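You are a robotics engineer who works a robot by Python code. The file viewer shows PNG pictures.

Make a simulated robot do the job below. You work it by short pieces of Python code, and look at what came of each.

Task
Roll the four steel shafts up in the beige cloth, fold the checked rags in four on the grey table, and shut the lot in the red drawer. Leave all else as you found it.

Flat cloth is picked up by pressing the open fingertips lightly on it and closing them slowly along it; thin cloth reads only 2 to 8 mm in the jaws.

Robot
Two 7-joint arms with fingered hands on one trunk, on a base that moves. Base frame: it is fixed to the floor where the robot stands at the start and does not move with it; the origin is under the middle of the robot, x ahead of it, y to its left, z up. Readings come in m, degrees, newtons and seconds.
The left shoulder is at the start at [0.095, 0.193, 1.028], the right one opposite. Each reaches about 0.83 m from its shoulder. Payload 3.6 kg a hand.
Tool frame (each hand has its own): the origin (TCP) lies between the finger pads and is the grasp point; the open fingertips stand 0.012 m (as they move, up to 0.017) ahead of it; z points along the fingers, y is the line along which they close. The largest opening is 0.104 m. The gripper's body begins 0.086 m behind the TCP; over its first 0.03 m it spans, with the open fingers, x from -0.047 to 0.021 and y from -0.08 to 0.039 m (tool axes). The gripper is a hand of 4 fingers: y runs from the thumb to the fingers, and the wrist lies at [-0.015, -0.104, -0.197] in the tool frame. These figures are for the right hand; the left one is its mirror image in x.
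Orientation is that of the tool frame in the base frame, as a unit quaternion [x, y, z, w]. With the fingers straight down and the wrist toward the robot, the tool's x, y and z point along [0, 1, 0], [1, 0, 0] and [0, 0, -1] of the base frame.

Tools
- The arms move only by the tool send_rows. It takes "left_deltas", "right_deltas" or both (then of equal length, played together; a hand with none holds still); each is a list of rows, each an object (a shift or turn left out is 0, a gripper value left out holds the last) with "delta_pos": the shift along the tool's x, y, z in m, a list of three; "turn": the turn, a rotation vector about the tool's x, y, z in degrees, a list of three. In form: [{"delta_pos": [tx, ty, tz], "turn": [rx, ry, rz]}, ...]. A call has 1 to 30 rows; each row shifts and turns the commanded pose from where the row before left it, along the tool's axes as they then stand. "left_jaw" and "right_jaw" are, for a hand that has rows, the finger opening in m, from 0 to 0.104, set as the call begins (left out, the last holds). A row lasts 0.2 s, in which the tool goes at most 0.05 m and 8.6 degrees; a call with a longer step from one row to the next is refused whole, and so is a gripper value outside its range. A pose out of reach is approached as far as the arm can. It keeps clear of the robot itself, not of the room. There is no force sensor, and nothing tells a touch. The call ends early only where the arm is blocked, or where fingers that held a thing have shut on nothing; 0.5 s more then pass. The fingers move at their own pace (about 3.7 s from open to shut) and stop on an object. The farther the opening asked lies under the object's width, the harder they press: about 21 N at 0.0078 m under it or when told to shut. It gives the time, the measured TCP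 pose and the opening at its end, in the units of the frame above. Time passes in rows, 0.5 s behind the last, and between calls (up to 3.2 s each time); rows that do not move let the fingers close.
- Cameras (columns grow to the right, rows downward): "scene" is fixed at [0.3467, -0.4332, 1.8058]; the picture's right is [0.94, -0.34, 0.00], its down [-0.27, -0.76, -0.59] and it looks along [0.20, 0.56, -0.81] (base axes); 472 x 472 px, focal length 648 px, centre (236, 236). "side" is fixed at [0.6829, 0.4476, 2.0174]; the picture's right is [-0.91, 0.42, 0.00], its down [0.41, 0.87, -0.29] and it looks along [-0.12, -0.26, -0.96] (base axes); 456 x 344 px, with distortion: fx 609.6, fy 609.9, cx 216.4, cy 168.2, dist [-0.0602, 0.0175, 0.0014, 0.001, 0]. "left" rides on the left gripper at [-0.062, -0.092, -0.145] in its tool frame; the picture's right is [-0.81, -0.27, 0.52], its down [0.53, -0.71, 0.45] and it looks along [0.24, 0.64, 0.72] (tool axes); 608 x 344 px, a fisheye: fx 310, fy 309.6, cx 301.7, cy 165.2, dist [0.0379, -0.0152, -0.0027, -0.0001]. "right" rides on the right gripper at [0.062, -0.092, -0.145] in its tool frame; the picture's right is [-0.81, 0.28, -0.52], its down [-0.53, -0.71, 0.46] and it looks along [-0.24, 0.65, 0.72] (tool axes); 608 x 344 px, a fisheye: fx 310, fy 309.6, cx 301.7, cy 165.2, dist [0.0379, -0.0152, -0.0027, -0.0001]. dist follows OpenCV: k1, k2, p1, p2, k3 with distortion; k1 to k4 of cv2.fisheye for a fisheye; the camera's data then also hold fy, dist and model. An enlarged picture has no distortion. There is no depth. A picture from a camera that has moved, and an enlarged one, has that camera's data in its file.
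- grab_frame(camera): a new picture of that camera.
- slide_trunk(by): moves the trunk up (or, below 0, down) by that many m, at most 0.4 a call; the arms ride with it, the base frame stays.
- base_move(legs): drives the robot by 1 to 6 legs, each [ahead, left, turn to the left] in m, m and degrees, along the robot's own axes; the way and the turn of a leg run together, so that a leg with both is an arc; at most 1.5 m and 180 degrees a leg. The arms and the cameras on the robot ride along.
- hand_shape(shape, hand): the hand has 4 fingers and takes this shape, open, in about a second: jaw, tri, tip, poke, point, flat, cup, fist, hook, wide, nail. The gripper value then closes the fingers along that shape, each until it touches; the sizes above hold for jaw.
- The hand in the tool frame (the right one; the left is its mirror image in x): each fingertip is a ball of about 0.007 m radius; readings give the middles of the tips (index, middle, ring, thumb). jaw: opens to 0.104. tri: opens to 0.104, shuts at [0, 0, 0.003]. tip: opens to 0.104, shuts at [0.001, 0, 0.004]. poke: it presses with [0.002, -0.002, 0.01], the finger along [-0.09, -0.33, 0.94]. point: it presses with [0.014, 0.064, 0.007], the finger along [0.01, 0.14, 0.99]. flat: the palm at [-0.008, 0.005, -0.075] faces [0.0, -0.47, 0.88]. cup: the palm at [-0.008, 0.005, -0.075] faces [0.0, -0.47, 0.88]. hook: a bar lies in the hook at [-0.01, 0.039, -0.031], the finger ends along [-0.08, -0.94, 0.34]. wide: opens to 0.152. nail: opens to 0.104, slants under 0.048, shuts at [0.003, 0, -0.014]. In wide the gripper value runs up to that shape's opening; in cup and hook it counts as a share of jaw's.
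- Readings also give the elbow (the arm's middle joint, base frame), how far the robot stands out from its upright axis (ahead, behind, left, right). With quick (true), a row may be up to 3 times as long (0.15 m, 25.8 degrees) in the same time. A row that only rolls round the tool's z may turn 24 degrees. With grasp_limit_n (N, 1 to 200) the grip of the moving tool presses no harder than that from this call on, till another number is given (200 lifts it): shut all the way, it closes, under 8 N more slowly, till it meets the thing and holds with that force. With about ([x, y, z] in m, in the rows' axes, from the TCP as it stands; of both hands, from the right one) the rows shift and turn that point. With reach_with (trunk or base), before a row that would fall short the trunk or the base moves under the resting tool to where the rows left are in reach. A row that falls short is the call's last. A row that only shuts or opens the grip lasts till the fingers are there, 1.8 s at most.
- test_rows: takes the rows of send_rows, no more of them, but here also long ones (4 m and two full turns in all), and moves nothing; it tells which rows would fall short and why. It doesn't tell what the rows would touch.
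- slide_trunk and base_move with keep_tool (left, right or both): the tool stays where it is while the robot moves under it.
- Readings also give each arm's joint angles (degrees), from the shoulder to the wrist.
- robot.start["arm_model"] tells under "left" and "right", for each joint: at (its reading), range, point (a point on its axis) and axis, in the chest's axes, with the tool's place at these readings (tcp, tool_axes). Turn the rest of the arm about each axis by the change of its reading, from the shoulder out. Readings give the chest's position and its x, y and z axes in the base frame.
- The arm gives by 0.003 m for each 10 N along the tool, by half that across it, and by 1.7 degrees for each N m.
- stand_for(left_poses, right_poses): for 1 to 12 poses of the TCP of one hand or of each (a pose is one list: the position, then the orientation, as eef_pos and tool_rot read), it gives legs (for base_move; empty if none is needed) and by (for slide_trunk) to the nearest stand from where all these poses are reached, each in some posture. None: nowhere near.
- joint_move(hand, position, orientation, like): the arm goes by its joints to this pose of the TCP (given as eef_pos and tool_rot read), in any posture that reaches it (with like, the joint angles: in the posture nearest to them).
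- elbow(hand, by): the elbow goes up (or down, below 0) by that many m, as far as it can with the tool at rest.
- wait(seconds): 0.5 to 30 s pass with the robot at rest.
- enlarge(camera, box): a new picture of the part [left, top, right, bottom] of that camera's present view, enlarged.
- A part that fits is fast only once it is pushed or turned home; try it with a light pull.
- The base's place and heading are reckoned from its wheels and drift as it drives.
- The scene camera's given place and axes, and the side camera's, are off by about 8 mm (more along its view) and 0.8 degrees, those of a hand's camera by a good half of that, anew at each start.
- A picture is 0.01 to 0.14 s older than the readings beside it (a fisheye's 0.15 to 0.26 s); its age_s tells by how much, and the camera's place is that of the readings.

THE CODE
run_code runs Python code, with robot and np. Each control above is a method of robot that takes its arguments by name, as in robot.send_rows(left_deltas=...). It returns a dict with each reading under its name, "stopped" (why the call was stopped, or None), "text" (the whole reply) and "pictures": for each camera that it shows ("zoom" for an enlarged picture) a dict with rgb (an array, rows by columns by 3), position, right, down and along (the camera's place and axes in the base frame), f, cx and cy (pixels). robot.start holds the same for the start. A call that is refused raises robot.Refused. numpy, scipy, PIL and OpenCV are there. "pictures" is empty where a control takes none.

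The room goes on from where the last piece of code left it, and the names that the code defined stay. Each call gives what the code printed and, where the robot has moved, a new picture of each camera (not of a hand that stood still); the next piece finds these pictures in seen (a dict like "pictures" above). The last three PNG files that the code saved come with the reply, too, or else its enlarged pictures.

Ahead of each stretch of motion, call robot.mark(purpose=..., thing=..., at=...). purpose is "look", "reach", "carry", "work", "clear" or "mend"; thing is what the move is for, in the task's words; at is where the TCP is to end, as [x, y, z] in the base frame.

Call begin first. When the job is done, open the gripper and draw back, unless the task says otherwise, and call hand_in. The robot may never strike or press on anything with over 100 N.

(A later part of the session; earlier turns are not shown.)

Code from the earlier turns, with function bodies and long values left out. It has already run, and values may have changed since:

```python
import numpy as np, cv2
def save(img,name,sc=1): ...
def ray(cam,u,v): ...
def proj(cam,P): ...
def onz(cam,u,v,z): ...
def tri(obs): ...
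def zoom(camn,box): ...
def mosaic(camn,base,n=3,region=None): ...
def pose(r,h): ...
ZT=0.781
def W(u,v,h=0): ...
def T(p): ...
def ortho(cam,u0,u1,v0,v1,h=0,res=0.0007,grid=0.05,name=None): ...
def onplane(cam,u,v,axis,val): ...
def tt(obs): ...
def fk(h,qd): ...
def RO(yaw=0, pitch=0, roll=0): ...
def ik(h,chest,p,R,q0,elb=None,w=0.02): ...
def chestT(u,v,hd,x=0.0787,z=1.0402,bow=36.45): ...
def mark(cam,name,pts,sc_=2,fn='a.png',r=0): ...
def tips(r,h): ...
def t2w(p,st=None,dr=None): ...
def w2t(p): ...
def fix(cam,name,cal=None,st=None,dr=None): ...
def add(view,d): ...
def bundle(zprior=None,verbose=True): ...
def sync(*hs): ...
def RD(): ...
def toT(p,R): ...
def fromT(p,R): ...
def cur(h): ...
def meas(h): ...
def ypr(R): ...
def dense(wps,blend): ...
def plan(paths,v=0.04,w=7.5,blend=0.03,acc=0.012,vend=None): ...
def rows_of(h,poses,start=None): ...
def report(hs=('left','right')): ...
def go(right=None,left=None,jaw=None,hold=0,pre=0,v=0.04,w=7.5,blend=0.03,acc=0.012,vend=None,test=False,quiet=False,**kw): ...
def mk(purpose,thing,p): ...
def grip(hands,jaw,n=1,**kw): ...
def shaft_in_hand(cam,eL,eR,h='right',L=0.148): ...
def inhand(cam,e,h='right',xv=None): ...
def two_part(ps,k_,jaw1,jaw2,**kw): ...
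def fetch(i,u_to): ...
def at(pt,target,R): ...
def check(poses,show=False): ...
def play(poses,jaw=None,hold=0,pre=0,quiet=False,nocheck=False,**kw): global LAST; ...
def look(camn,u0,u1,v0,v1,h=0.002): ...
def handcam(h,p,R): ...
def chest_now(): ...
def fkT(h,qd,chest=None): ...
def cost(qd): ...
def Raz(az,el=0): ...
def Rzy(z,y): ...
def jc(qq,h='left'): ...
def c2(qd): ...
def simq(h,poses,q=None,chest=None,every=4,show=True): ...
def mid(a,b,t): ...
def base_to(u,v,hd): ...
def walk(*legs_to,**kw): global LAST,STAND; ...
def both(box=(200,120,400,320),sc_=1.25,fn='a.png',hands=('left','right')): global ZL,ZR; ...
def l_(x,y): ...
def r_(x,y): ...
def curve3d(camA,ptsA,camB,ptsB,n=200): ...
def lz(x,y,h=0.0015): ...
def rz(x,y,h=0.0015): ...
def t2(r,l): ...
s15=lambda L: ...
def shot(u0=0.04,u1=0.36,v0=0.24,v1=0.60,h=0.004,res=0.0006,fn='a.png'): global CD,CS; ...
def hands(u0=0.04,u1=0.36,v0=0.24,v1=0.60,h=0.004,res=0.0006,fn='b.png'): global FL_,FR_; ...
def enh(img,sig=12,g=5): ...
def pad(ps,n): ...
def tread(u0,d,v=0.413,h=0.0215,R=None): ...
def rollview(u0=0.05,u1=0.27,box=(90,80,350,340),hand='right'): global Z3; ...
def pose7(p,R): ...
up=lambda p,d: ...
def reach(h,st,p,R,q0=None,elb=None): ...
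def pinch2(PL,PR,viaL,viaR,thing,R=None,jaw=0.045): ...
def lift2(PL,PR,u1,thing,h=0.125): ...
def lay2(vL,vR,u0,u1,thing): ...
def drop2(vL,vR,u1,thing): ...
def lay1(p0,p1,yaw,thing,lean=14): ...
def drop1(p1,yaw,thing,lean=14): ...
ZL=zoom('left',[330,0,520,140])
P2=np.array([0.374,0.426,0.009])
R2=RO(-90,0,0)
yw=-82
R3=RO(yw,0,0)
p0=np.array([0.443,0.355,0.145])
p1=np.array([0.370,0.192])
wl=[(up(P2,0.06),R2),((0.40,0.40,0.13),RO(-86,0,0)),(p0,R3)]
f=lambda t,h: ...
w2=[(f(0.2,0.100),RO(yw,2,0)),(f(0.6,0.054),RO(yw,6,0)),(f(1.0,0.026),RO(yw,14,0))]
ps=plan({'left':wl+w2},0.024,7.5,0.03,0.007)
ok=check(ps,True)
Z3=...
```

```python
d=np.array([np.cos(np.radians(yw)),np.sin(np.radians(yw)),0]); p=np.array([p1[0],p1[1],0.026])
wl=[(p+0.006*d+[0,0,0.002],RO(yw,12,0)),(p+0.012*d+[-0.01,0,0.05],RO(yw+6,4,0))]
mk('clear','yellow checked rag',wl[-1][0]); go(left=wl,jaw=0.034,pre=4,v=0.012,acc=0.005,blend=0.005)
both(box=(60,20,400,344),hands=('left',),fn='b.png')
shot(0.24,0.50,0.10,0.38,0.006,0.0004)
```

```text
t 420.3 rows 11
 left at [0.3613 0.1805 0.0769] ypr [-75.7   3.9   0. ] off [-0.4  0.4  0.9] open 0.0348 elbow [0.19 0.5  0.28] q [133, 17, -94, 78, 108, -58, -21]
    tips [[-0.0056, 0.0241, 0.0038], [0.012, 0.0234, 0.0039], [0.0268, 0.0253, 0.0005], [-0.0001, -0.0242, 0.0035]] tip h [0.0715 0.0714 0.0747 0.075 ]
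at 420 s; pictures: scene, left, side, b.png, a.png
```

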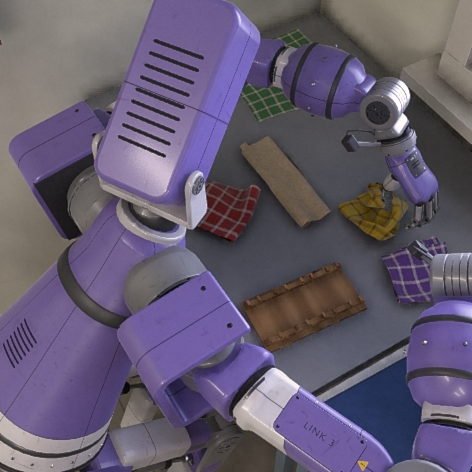

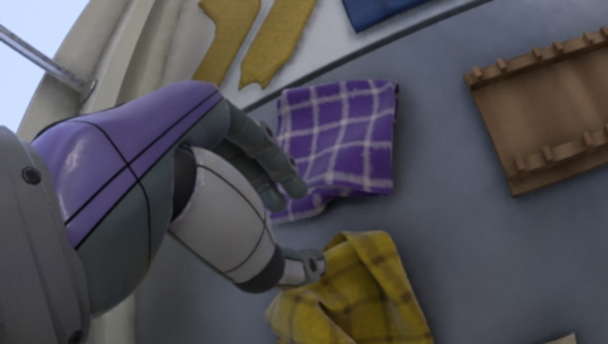

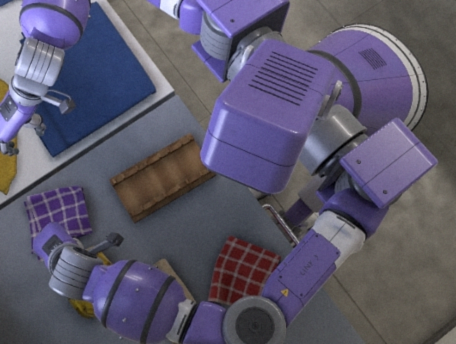

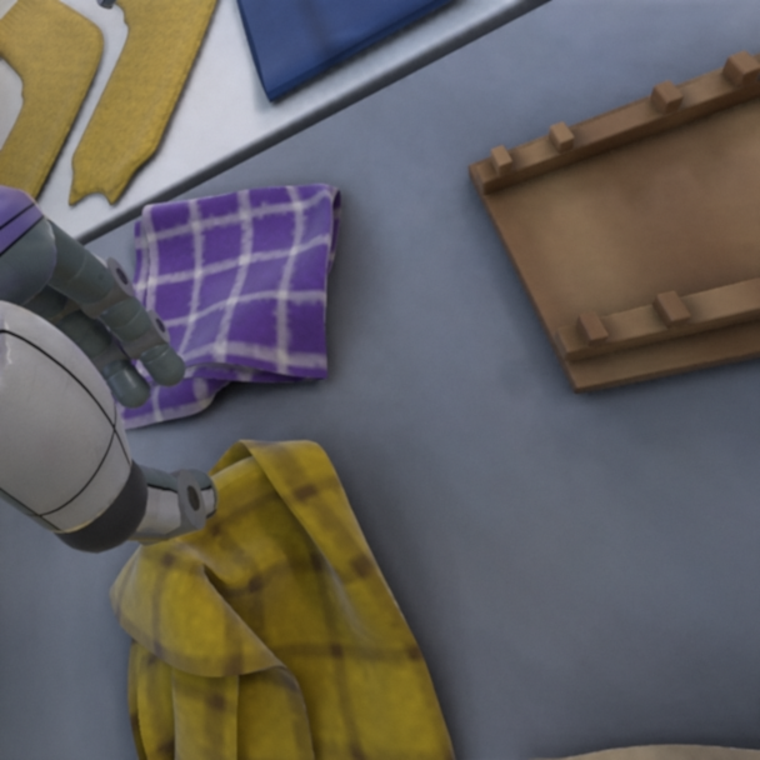

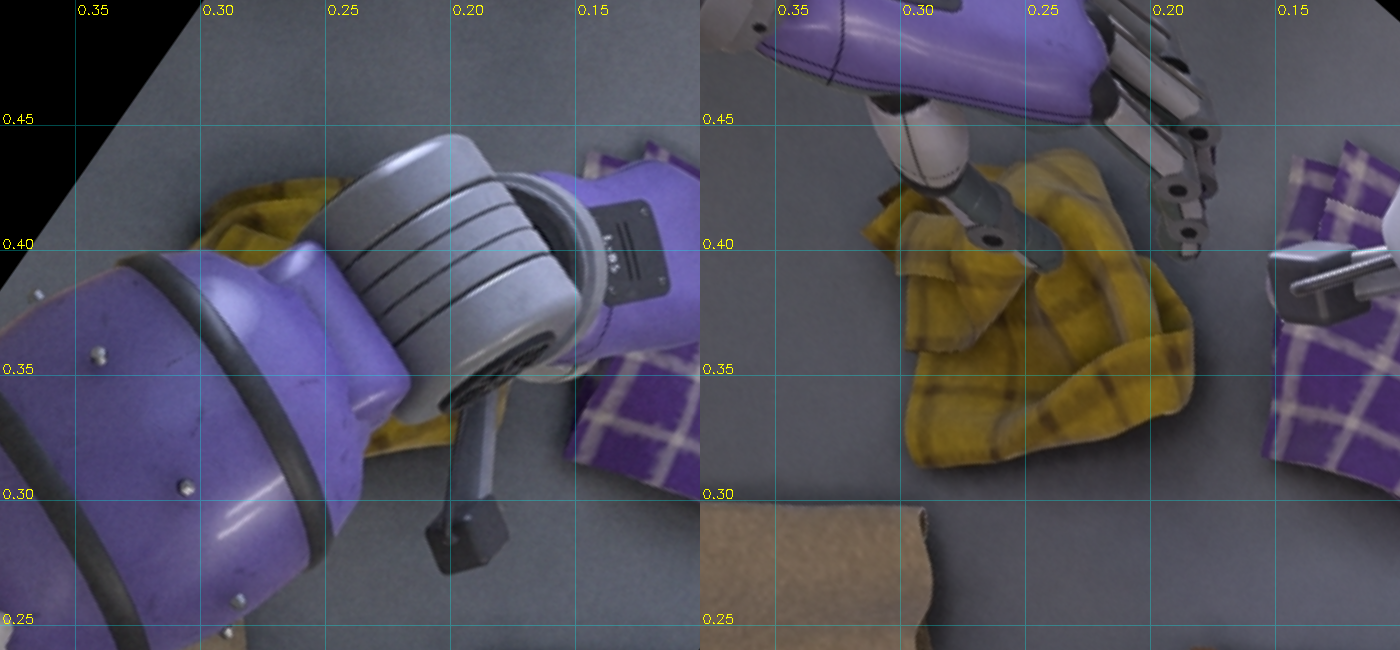

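```python
Z1=look('scene',0.30,0.45,0.17,0.33,0.012); save(enh(Z1['rgb'],30,2.0),'a.png',1.6)
Z2=zoom('right',[0,0,130,130]); Z3=zoom('left',[250,204,450,344])
save(enh(Z2['rgb'],30,2.0),'b.png',1.5); save(enh(Z3['rgb'],30,2.0),'c.png',1.5)
```

```text
at 420 s; pictures: a.png, b.png, c.png
```

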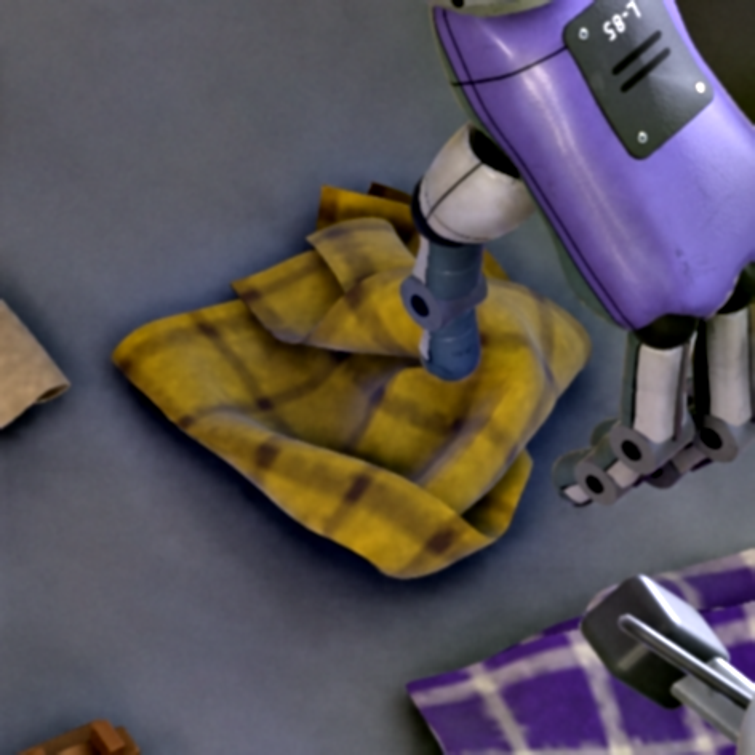

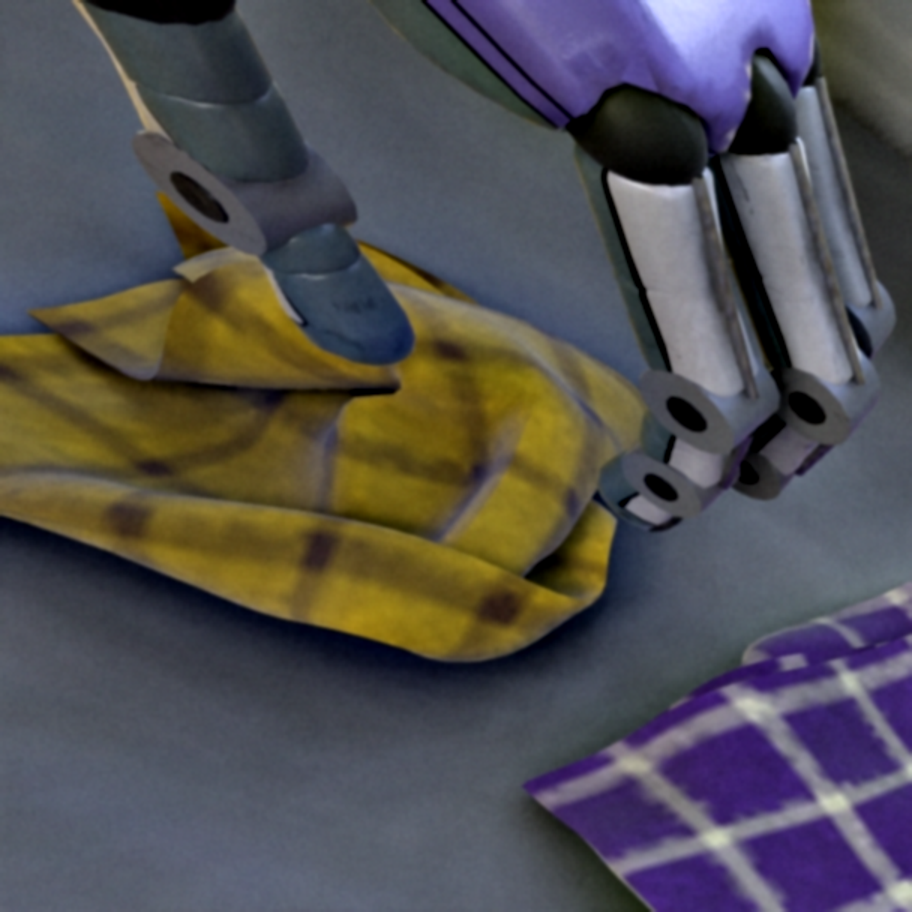

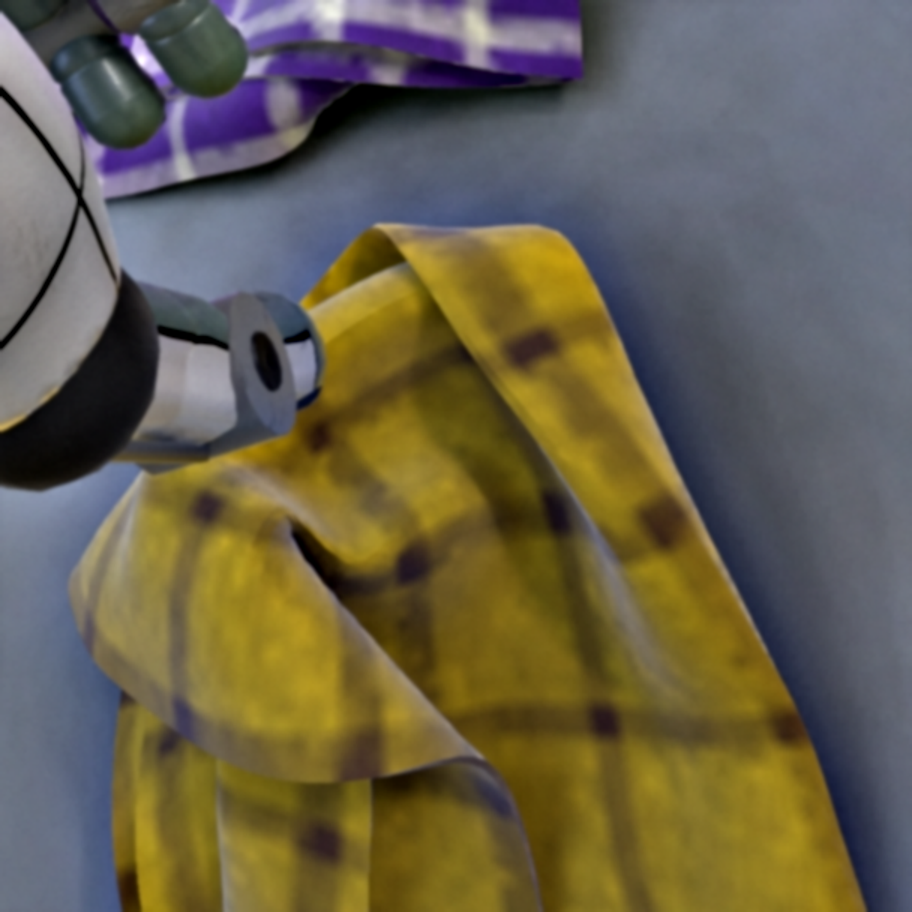

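```python
c1=Z1; c2=fix(Z2,'right'); c3=fix(Z3,'left')
def t3(a=None,b=None,c=None):
    o=[]
    if a: o.append((c1,a[0]/1.6,a[1]/1.6))
    if b: o.append((c2,b[0]/1.5,b[1]/1.5))
    if c: o.append((c3,c[0]/1.5,c[1]/1.5))
    p,e=tt(o); return np.round(p,4),np.round(e,4)
print('outer corner',t3((233,285),(28,312)))
print('bend',t3((293,342),(148,378)))
print('inner corner',t3((306,238),(175,271)))
print('cone notch',t3(None,(398,385),(291,520)))
print('x1',t3((358,488),(320,548),(662,520)))
print('x2',t3((441,541),(500,607),(533,346)))
print('x3',t3((263,403),(152,467),(603,720)))
print('x4',t3((376,393),(328,440),(556,512)), t3((376,393),(328,440),(412,564)))
print('x5',t3(None,(450,348),(208,507)))
print('rim',t3((352,297),(212,290),(490,790)))
for n,p in {'nearleft':(113,358),'closed':(400,577),'bottom1':(322,186),'bottom2':(372,183),'far':(590,345)}.items(): print(n,np.round(T(onz(c1,p[0]/1.6,p[1]/1.6,ZT+0.005)),3))
```

```text
outer corner (array([0.3583, 0.2956, 0.0094]), array([0.0003, 0.0003]))
bend (array([0.354 , 0.2628, 0.0199]), array([0.0008, 0.0008]))
inner corner (array([0.3898, 0.3012, 0.0068]), array([0., 0.]))
cone notch (array([0.3719, 0.2223, 0.0421]), array([0., 0.]))
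x1 (array([0.3364, 0.221 , 0.0103]), array([0.0099, 0.0057, 0.0151]))
x2 (array([0.3487, 0.1927, 0.0072]), array([0.0072, 0.0049, 0.0119]))
x3 (array([0.3401, 0.2542, 0.0089]), array([0.001 , 0.0008, 0.0005]))
x4 (array([0.3451, 0.2229, 0.0386]), array([0.0067, 0.0082, 0.0136])) (array([0.3592, 0.2303, 0.0273]), array([0.0012, 0.0009, 0.0003]))
x5 (array([0.3825, 0.2192, 0.05  ]), array([0.0004, 0.0004]))
rim (array([0.3599, 0.2552, 0.0423]), array([0.0052, 0.0069, 0.0121]))
nearleft [0.314 0.293 0.005]
closed [0.339 0.187 0.005]
bottom1 [0.407 0.317 0.005]
bottom2 [0.421 0.31  0.005]
far [0.439 0.227 0.005]
at 420 s; pictures: none, as the robot has not moved
```

```python
def spread_pose(th,o,yaw=0,dh=0.0028,roll=-5,hand='left'):
    # th: thumb tip centre; o opening; fingers dh higher than the thumb
    pit=-np.degrees(np.arctan((dh+0.001)/(o+0.015))); R=RO(yaw,pit,roll)
    return at(np.array([0,-(o/2+0.0075),0.003]),th,R)
TH_=np.array([0.3245,0.262,0.008])
s0=spread_pose(TH_,0.006,dh=0.002)
wl=[((0.335,0.215,0.085),RO(-45,0,-2)),(up(s0[0],0.05)+[-0.008,0,0],RO(-4,-6,-5)),(up(s0[0],0.018)+[-0.003,0,0],s0[1]),s0]
mk('mend','yellow checked rag',s0[0])
go(left=wl,jaw=0.006,v=0.03,acc=0.008,vend=0.003,blend=0.015)
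both(box=(60,20,400,344),hands=('left',),fn='b.png')
Z1=look('scene',0.30,0.45,0.17,0.33,0.012); save(enh(Z1['rgb'],30,2.0),'a.png',1.6)
```

```text
t 424.3 rows 18
 left at [0.3345 0.2624 0.0141] ypr [ 0.1 -8.1 -4.9] off [0.  0.2 1.7] open 0.0057 elbow [0.16 0.57 0.29] q [136, 29, -112, 119, 42, -70, 104]
    tips [[-0.0065, 0.0098, 0.0043], [0.0115, 0.0101, 0.004], [0.0263, 0.0109, -0.001], [-0.0014, -0.0106, 0.0032]] tip h [0.0118 0.0106 0.0144 0.0096]
at 424 s; pictures: scene, left, side, b.png, a.png
```

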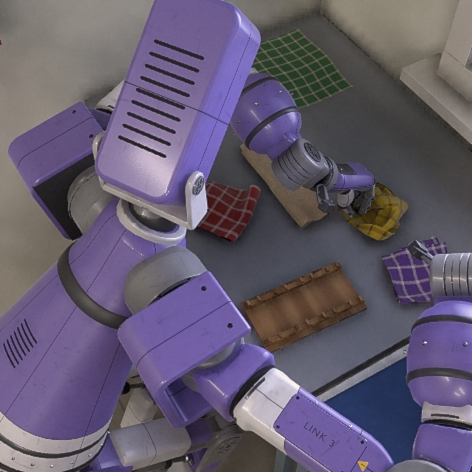

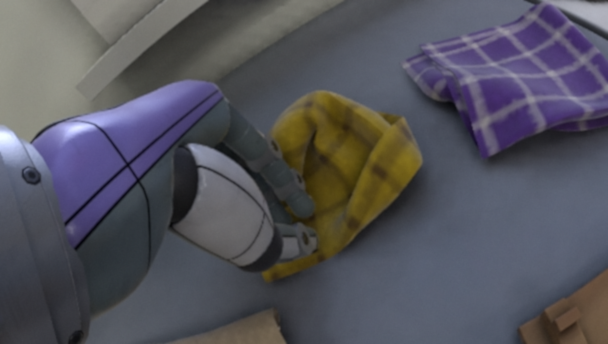

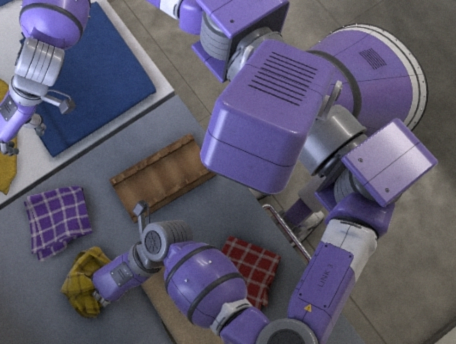

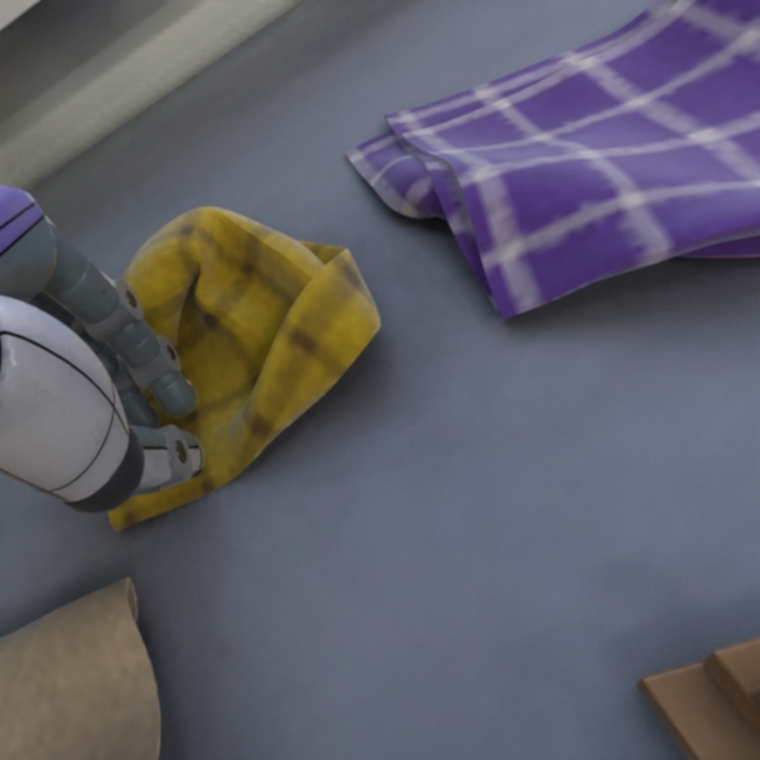

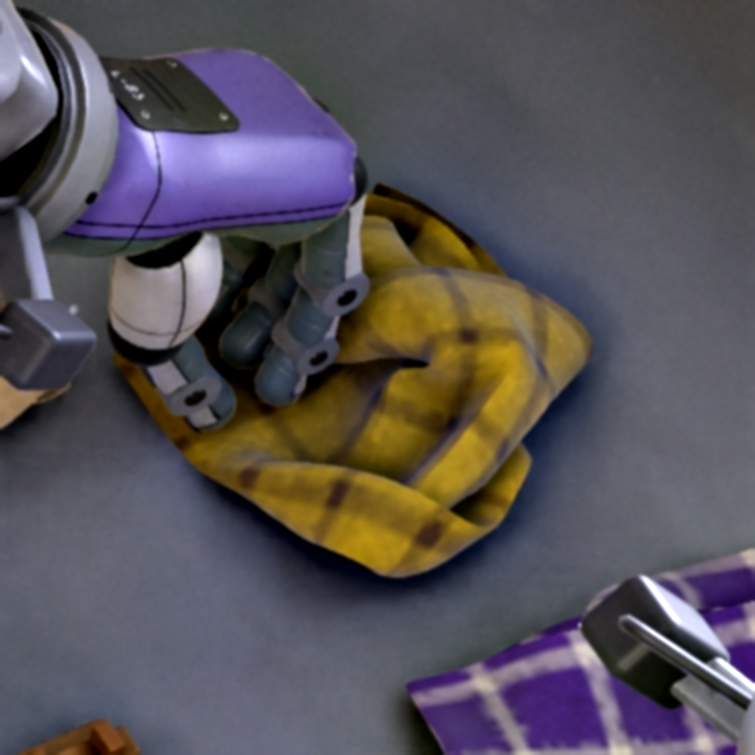

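```python
TH_=np.array([0.3245,0.262,0.0076])
ps=[spread_pose(TH_,min(0.104,0.006+0.0056*(i+1)),dh=min(0.0052,0.0034+0.0006*i)) for i in range(18)]
mk('mend','yellow checked rag',ps[-1][0])
play({'left':ps},jaw=0.104)
both(box=(60,20,400,344),hands=('left',),fn='b.png')
Z1=look('scene',0.30,0.46,0.17,0.33,0.012); save(enh(Z1['rgb'],30,2.0),'a.png',1.6)
```

```text
t 428.0 rows 18
 left at [0.3834 0.262  0.0149] ypr [ 0.2 -2.9 -5.2] off [-0.4 -0.2  1.2] open 0.1009 elbow [0.17 0.55 0.29] q [137, 26, -110, 104, 53, -62, 92]
    tips [[-0.0062, 0.0572, 0.0026], [0.0114, 0.0593, 0.0038], [0.0284, 0.0601, -0.0004], [-0.0003, -0.0588, 0.001]] tip h [0.0157 0.0131 0.0157 0.011 ]
at 428 s; pictures: scene, left, side, b.png, a.png
```

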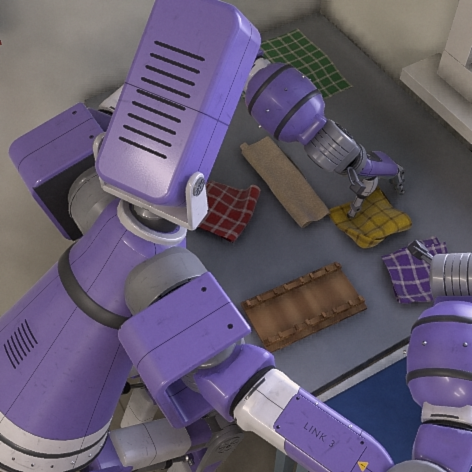

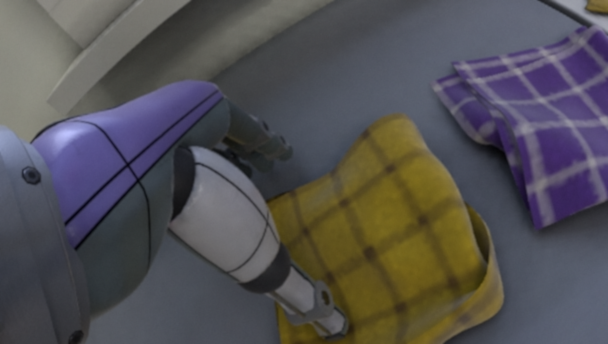

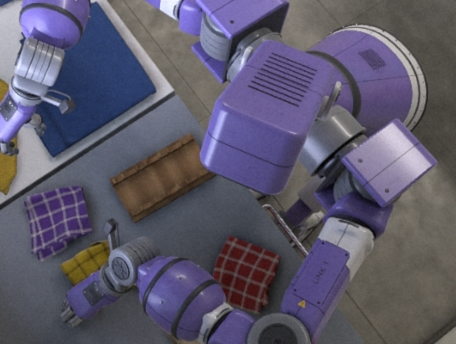

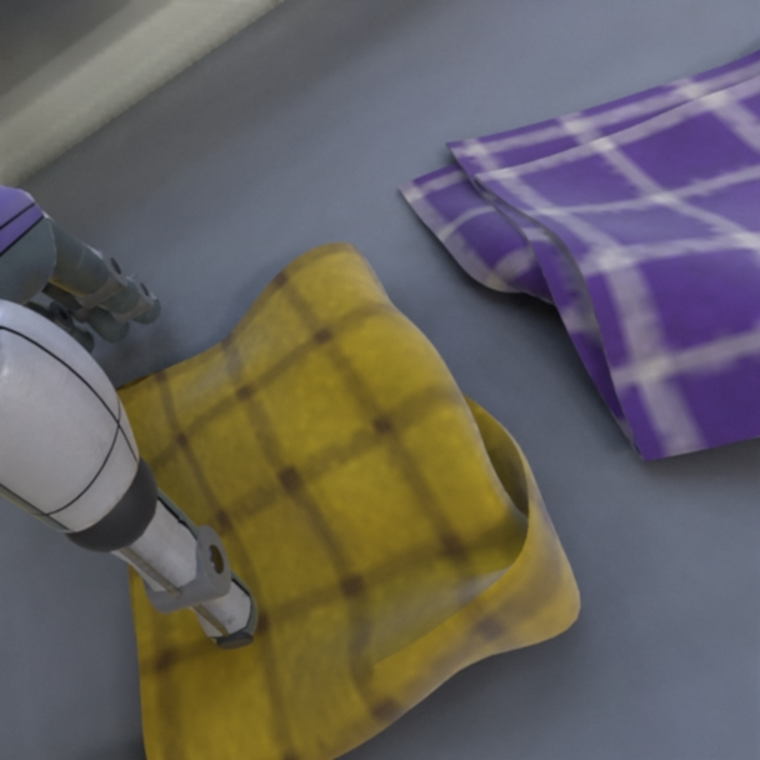

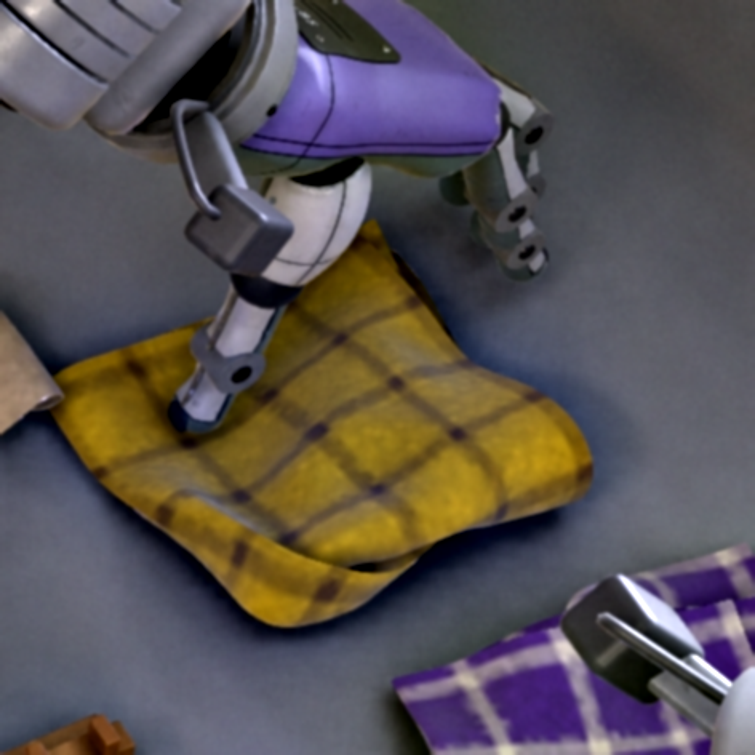

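```python
Z2=zoom('right',[0,20,130,150]); save(enh(Z2['rgb'],30,2.0),'b.png',1.5)
c1=Z1; c2=fix(Z2,'right'); c3=fix(ZL,'left')
def t2(a,c):
    p,e=tt([(c1,a[0]/1.6,a[1]/1.6),(c3,c[0]/1.25,c[1]/1.25)]); return np.round(p,4),np.round(e,4)
for n,(a,c) in {'x_a':((457,435),(322,335)),'x_b':((377,490),(382,427)),'x_c':((288,540),(455,548)),'x_d':((240,497),(352,585)),'x_e':((318,430),(289,478)),'x_f':((397,382),(245,393)),'collar':((327,593),(489,627)),'collar2':((240,553),(385,710)),'corner':((280,625),(578,620))}.items(): print(n,t2(a,c))
for n,p in {'nearleft':(52,385),'open':(375,220),'far':(592,470)}.items(): print(n,np.round(T(onz(c1,p[0]/1.6,p[1]/1.6,ZT+0.005)),3))
shot(0.24,0.50,0.10,0.38,0.006,0.0004,fn='c.png')
```

```text
x_a (array([0.371 , 0.2025, 0.036 ]), array([0.0007, 0.0007]))
x_b (array([0.3431, 0.202 , 0.0278]), array([0.0004, 0.0004]))
x_c (array([0.313 , 0.2029, 0.0225]), array([0.0006, 0.0006]))
x_d (array([0.3168, 0.2287, 0.0107]), array([0.0008, 0.0008]))
x_e (array([0.3426, 0.2295, 0.026 ]), array([0.0005, 0.0005]))
x_f (array([0.3707, 0.2302, 0.03  ]), array([0., 0.]))
collar (array([0.309 , 0.1966, 0.0082]), array([0.0123, 0.0123]))
collar2 (array([0.2997, 0.2245, 0.0069]), array([0.0118, 0.0118]))
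corner (array([0.2969, 0.187 , 0.0103]), array([0.0024, 0.0024]))
nearleft [0.295 0.296 0.005]
open [0.42  0.299 0.005]
far [0.416 0.188 0.005]
at 428 s; pictures: b.png, c.png
```

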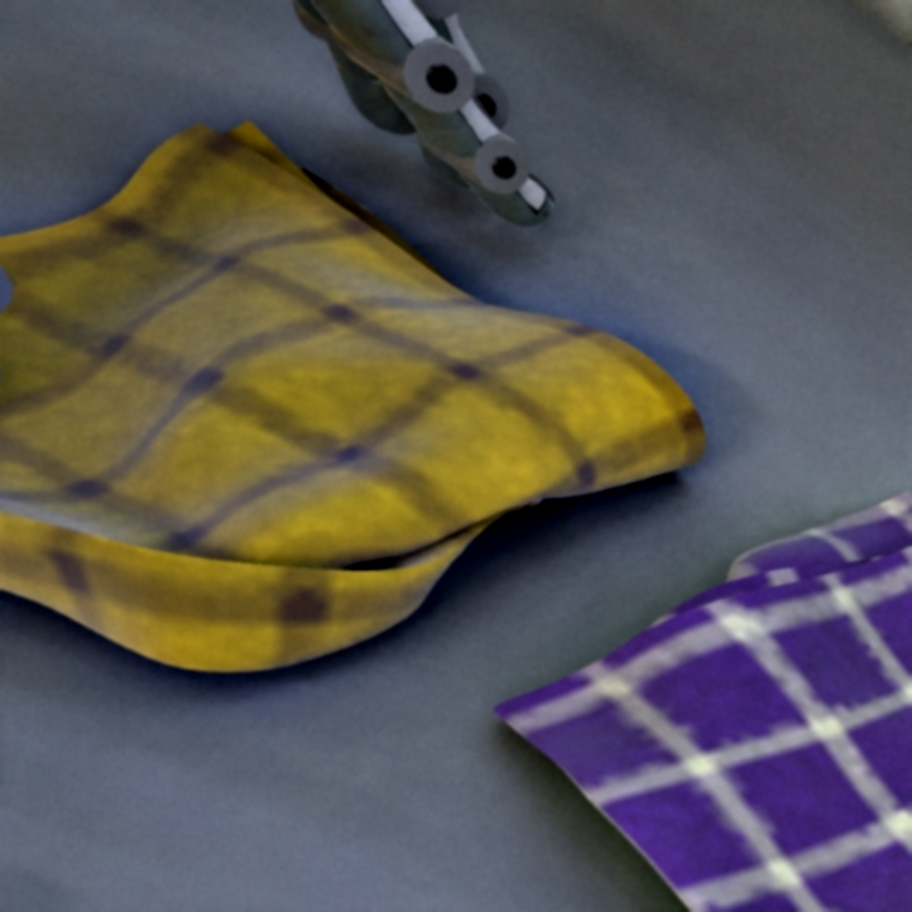

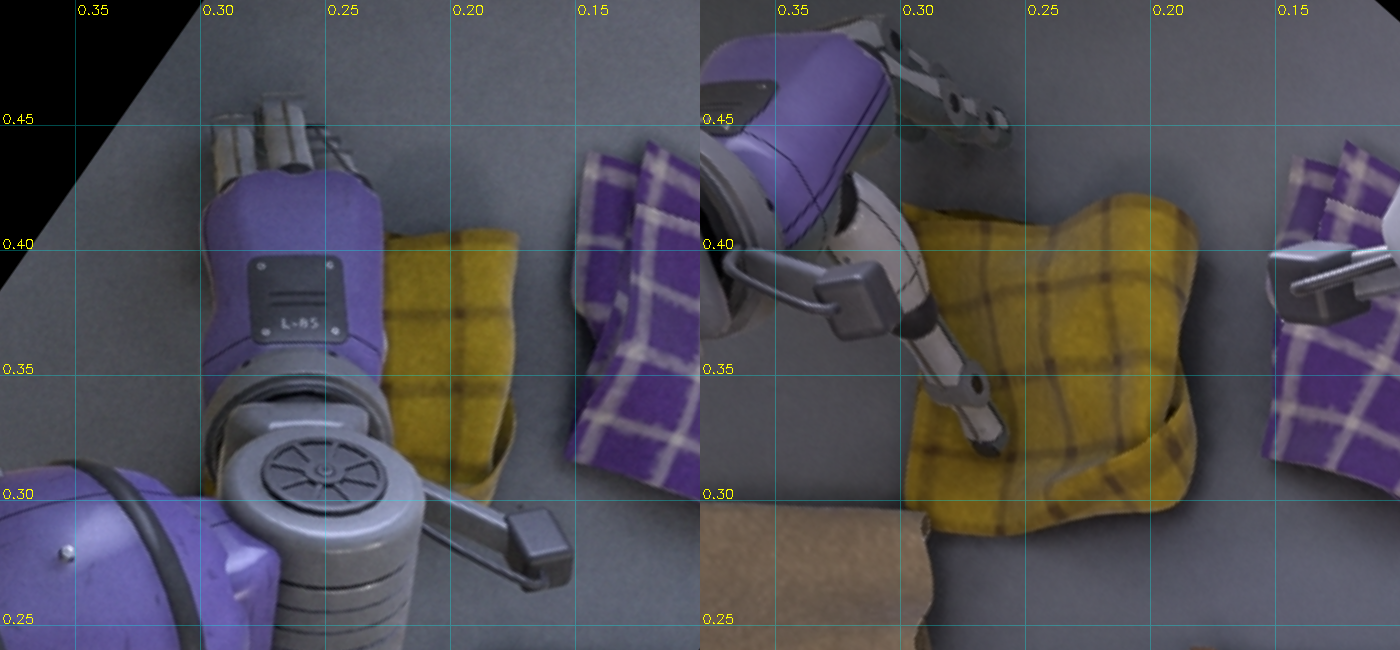

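```python
Rp=RO(0,0,-3)
wl=[((0.378,0.255,0.045),RO(0,-2,-4)),((0.356,0.205,0.062),Rp),((0.351,0.192,0.035),Rp),((0.349,0.183,0.0112),Rp)]
mk('mend','yellow checked rag',wl[-1][0])
go(left=wl,jaw=0.066,v=0.02,acc=0.007,vend=0.003,blend=0.012,hold=1)
both(box=(60,20,400,344),hands=('left',),fn='b.png')
Z1=look('scene',0.28,0.46,0.14,0.33,0.012); save(enh(Z1['rgb'],30,2.0),'a.png',1.4)
```

```text
t 431.1 rows 13
 left at [0.3496 0.1824 0.0144] ypr [ 0.3 -0.6 -2.9] off [ 0.6 -0.6  3.2] open 0.0632 elbow [0.19 0.48 0.3 ] q [137, 12, -109, 101, 58, -69, 98]
    tips [[-0.0059, 0.0391, 0.0046], [0.0104, 0.039, 0.0029], [0.0284, 0.0369, 0.0], [-0.0009, -0.0389, 0.0031]] tip h [0.0105 0.0114 0.0134 0.0109]
at 431 s; pictures: scene, left, side, b.png, a.png
```

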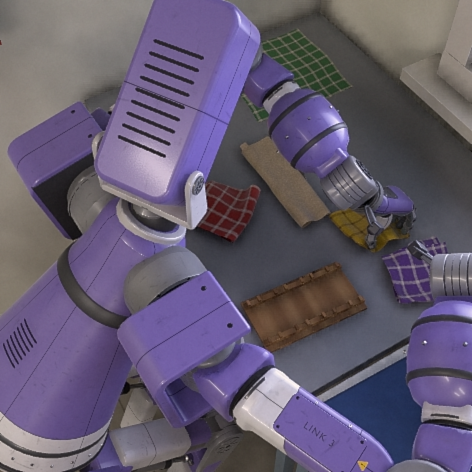

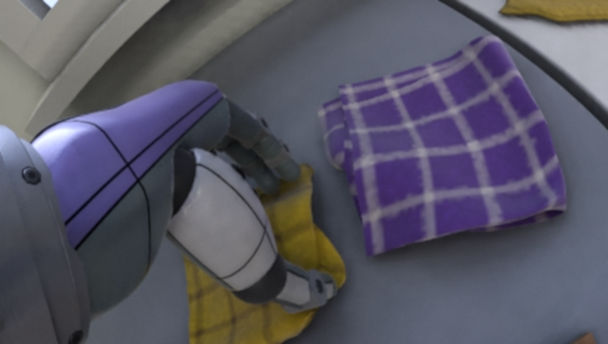

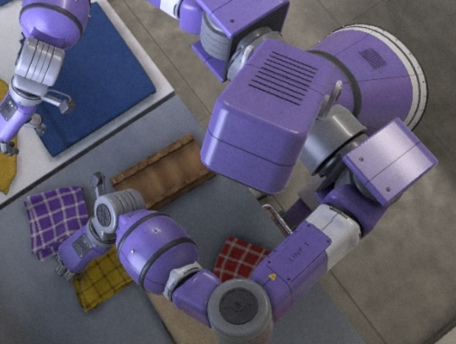

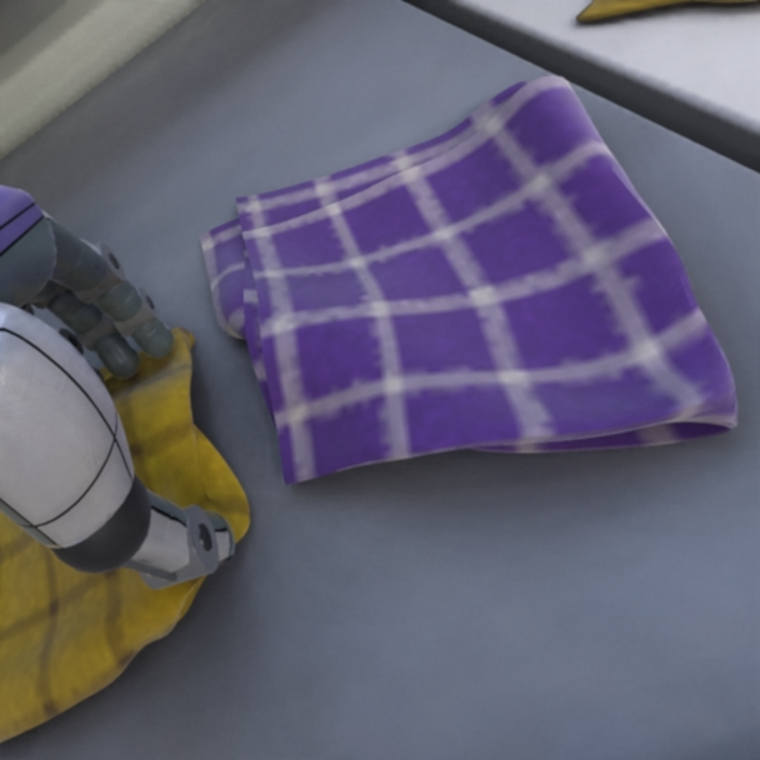

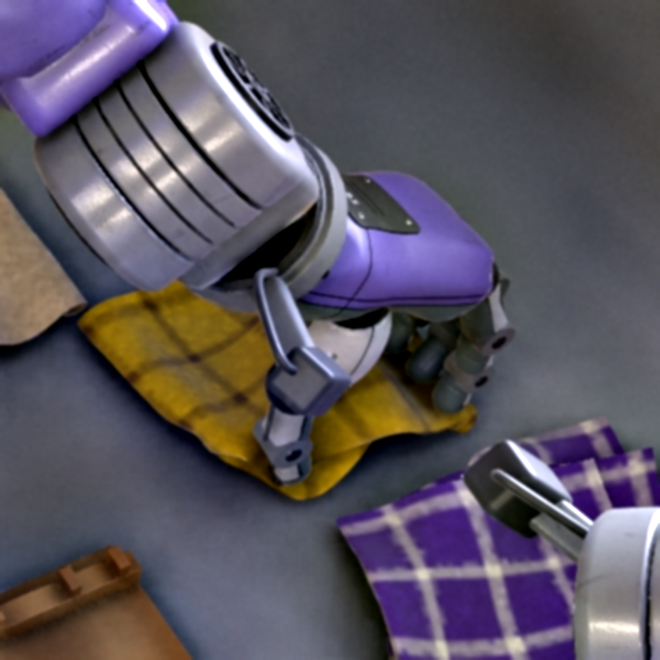

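```python
G0=np.array([0.432,0.606,0.0088]); Rg=RO(-1,0,0)
wl=[((0.352,0.19,0.045),RO(0,0,-2)),((0.385,0.33,0.075),RO()),((0.425,0.56,0.06),Rg),(up(G0,0.026),Rg)]
ps=plan({'left':wl},0.04,7.5,0.025,0.01); o=simq('left',ps['left'],every=5)
mk('reach','green checked rag',up(G0,0.026))
play(ps,jaw=0.10,pre=0)
shot(0.24,0.50,0.0,0.32,0.006,0.0005)
hands(0.27,0.62,0.45,0.80,0.002,0.0007)
```

```text
left 0 [ 130.   14. -100.  101.   54.  -76.   93.] tcp [0.35 0.18 0.02] elbow [0.18 0.49 0.26] wrist [0.24 0.21 0.21] err 0.0
left 5 [121.  32. -80. 105.  53. -84.  69.] tcp [0.38 0.31 0.07] elbow [0.15 0.58 0.23] wrist [0.28 0.32 0.27] err 0.0
left 10 [111.  53. -66.  97.  59. -73.  38.] tcp [0.41 0.5  0.06] elbow [0.07 0.67 0.2 ] wrist [0.31 0.51 0.26] err 0.0001
left 15 [102.  56. -56.  81.  64. -66.  17.] tcp [0.43 0.61 0.03] elbow [0.05 0.68 0.18] wrist [0.33 0.62 0.23] err 0.0001
t 435.0 rows 16
 left at [0.4315 0.6061 0.0356] ypr [-1.   0.  -0.2] off [-0.5  0.1  0.8] open 0.0957 elbow [0.06 0.69 0.28] q [140, 58, -113, 82, 84, -45, 24]
    tips [[-0.0062, 0.057, 0.0028], [0.0111, 0.0584, 0.0035], [0.0279, 0.0581, 0.0003], [-0.0008, -0.0571, 0.0024]] tip h [0.0328 0.0321 0.0352 0.0332]
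at 435 s; pictures: scene, left, side, a.png, b.png
```

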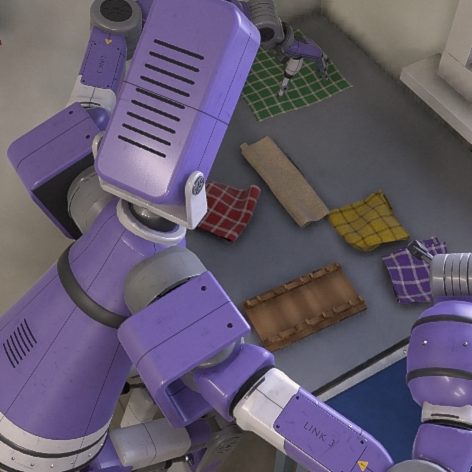

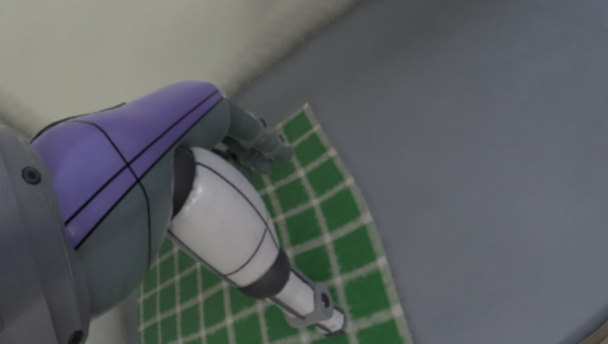

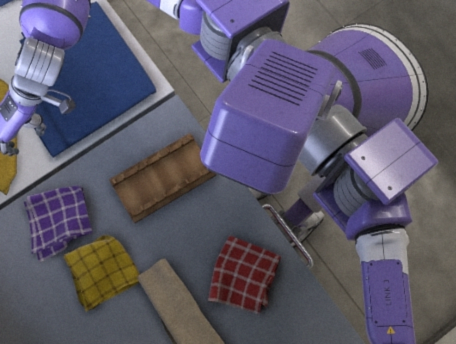

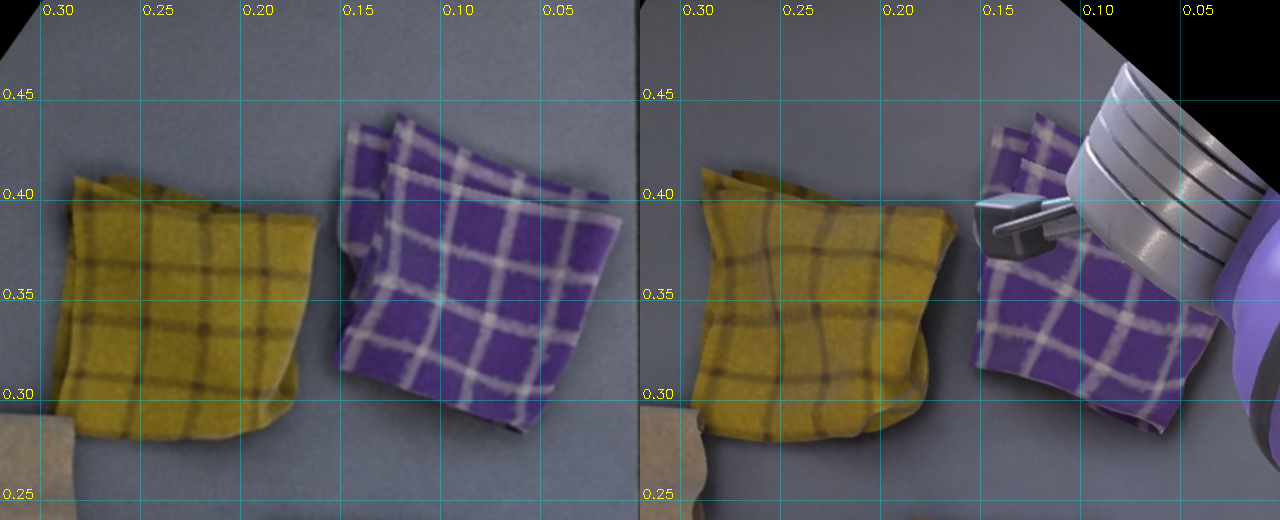

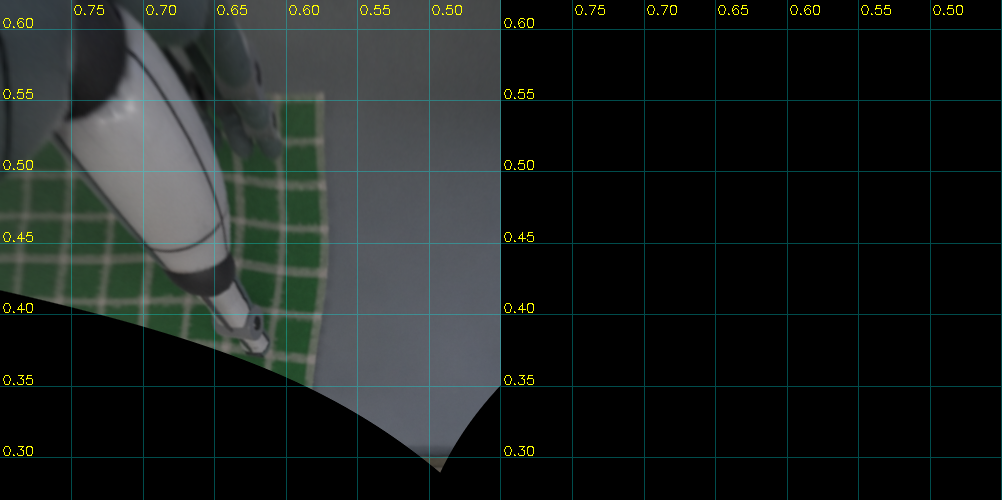

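```python
G0=np.array([0.432,0.602,0.0084])
mk('reach','green checked rag',G0)
go(left=[(G0,Rg)],v=0.012,acc=0.005,vend=0.003)
G1=np.array([0.458,0.334,0.0084])
mk('carry','green checked rag',G1)
go(left=[((0.456,0.555,0.0084),RO(0,0,0)),((0.458,0.45,0.0084),RO(1,0,0)),(G1,RO(1,0,0))],v=0.024,acc=0.006,blend=0.03)
shot(0.26,0.64,0.22,0.66,0.002,0.0006)
```

```text
t 436.4 rows 6
 left at [0.4315 0.6018 0.0114] ypr [-1.  -0.4 -0.1] off [-0.5 -0.2  3. ] open 0.0954 elbow [0.06 0.69 0.27] q [137, 58, -113, 82, 81, -42, 27]
    tips [[-0.0062, 0.057, 0.0028], [0.012, 0.0573, 0.0034], [0.0279, 0.0581, 0.0003], [-0.0008, -0.0571, 0.0024]] tip h [0.009  0.0084 0.0114 0.0086]
t 440.1 rows 16
 left at [0.458  0.3338 0.0112] ypr [ 1.1 -0.7  0.1] off [ 0.  -0.2  2.8] open 0.0913 elbow [0.17 0.55 0.28] q [136, 26, -111, 85, 63, -56, 70]
    tips [[-0.0062, 0.057, 0.0028], [0.011, 0.0559, 0.0029], [0.0279, 0.0581, 0.0003], [-0.0001, -0.0567, 0.0014]] tip h [0.009  0.009  0.0116 0.0091]
at 440 s; pictures: scene, left, side, a.png
```

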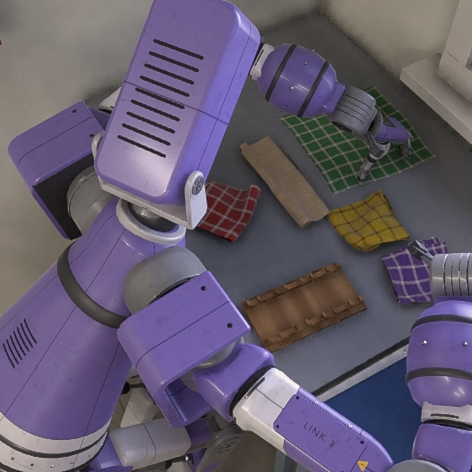

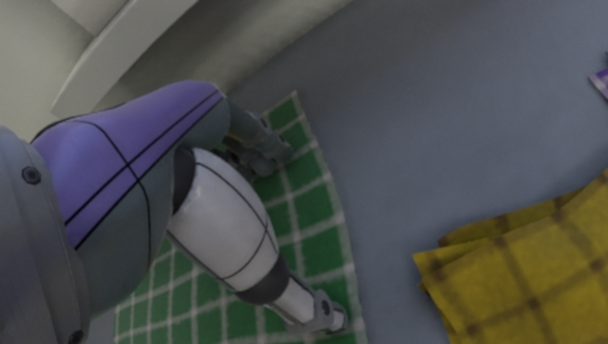

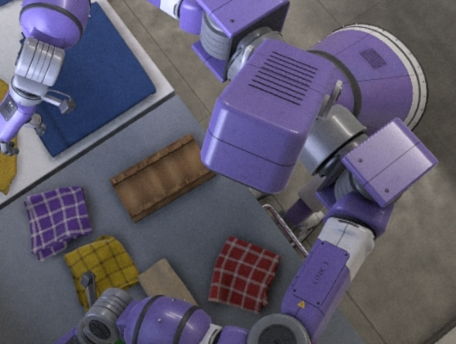

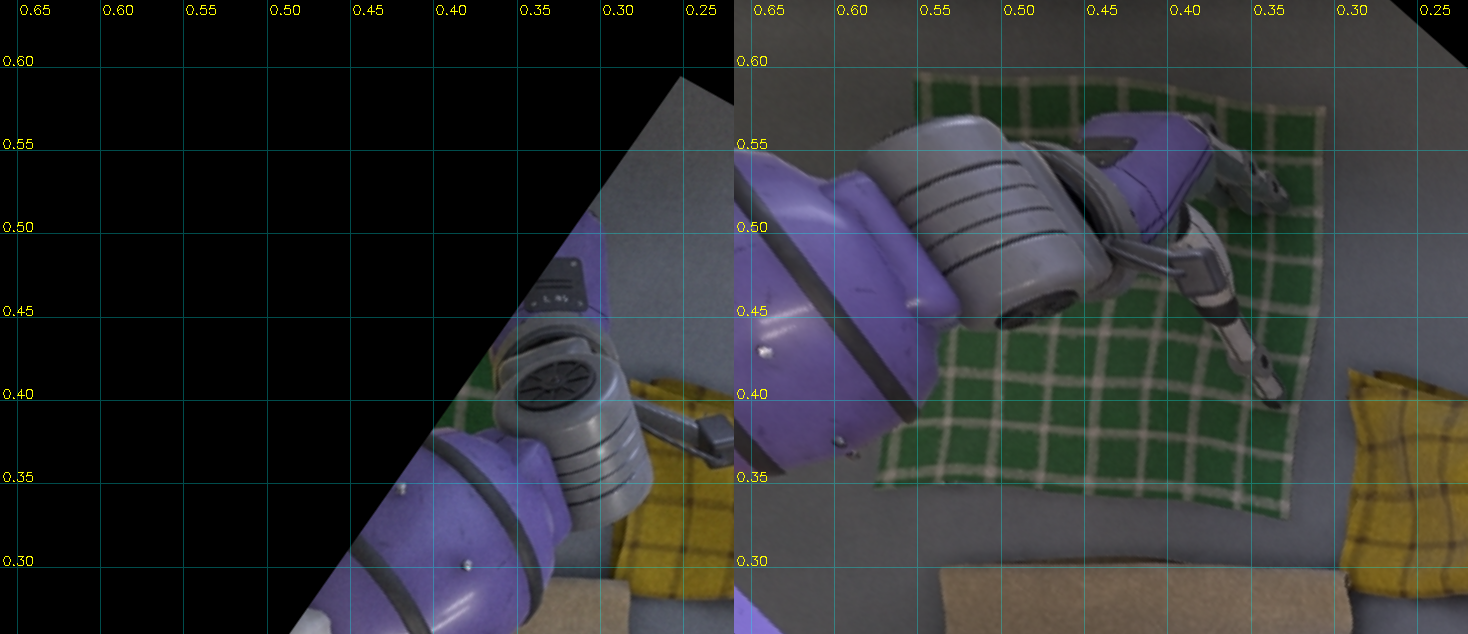

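```python
Rg=RO(-4.5,0,0)
PL=np.array([0.470,0.530,0.0078]); PR=np.array([0.456,0.349,0.0078])
wl=[((0.458,0.338,0.04),RO(0,0,0)),((0.463,0.43,0.06),RO(-2,0,0)),((0.468,0.51,0.055),Rg),(up(PL,0.035),Rg)]
wr=[((0.33,-0.03,0.11),RO()),((0.39,0.16,0.10),RO(-2,0,0)),((0.447,0.315,0.07),Rg),(up(PR,0.035),Rg)]
ps=plan({'left':wl,'right':wr},0.035,7.5,0.025,0.009)
print(min(np.linalg.norm(a[0]-b[0]) for a,b in zip(ps['left'],ps['right'])))
mk('reach','green checked rag',up(PL,0.035))
play(ps,jaw=0.045)
hands(0.28,0.64,0.26,0.62,0.002,0.0006)
```

```text
0.18154062906137572
t 444.1 rows 17
 left at [0.4697 0.5301 0.0439] ypr [-4.5 -0.3 -0. ] off [-0.3  0.1  1.1] open 0.045 elbow [0.1  0.65 0.28] q [137, 48, -108, 77, 82, -47, 28]
    tips [[-0.0062, 0.0296, 0.0036], [0.0108, 0.0294, 0.0038], [0.0264, 0.031, 0.0], [0.0001, -0.0298, 0.0037]] tip h [0.0405 0.0403 0.0441 0.04  ]
 right at [0.456  0.3494 0.0433] ypr [-4.4  0.1 -0.1] off [0.  0.4 0.5] open 0.0445 elbow [0.21 0.1  0.24] q [126, -2, -90, 61, -126, 78, -106]
    tips [[0.0064, 0.0304, 0.0042], [-0.0113, 0.0303, 0.0037], [-0.0283, 0.0299, 0.0], [-0.0005, -0.03, 0.0031]] tip h [0.039  0.0396 0.0433 0.0402]
at 444 s; pictures: scene, right, left, side, b.png
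```

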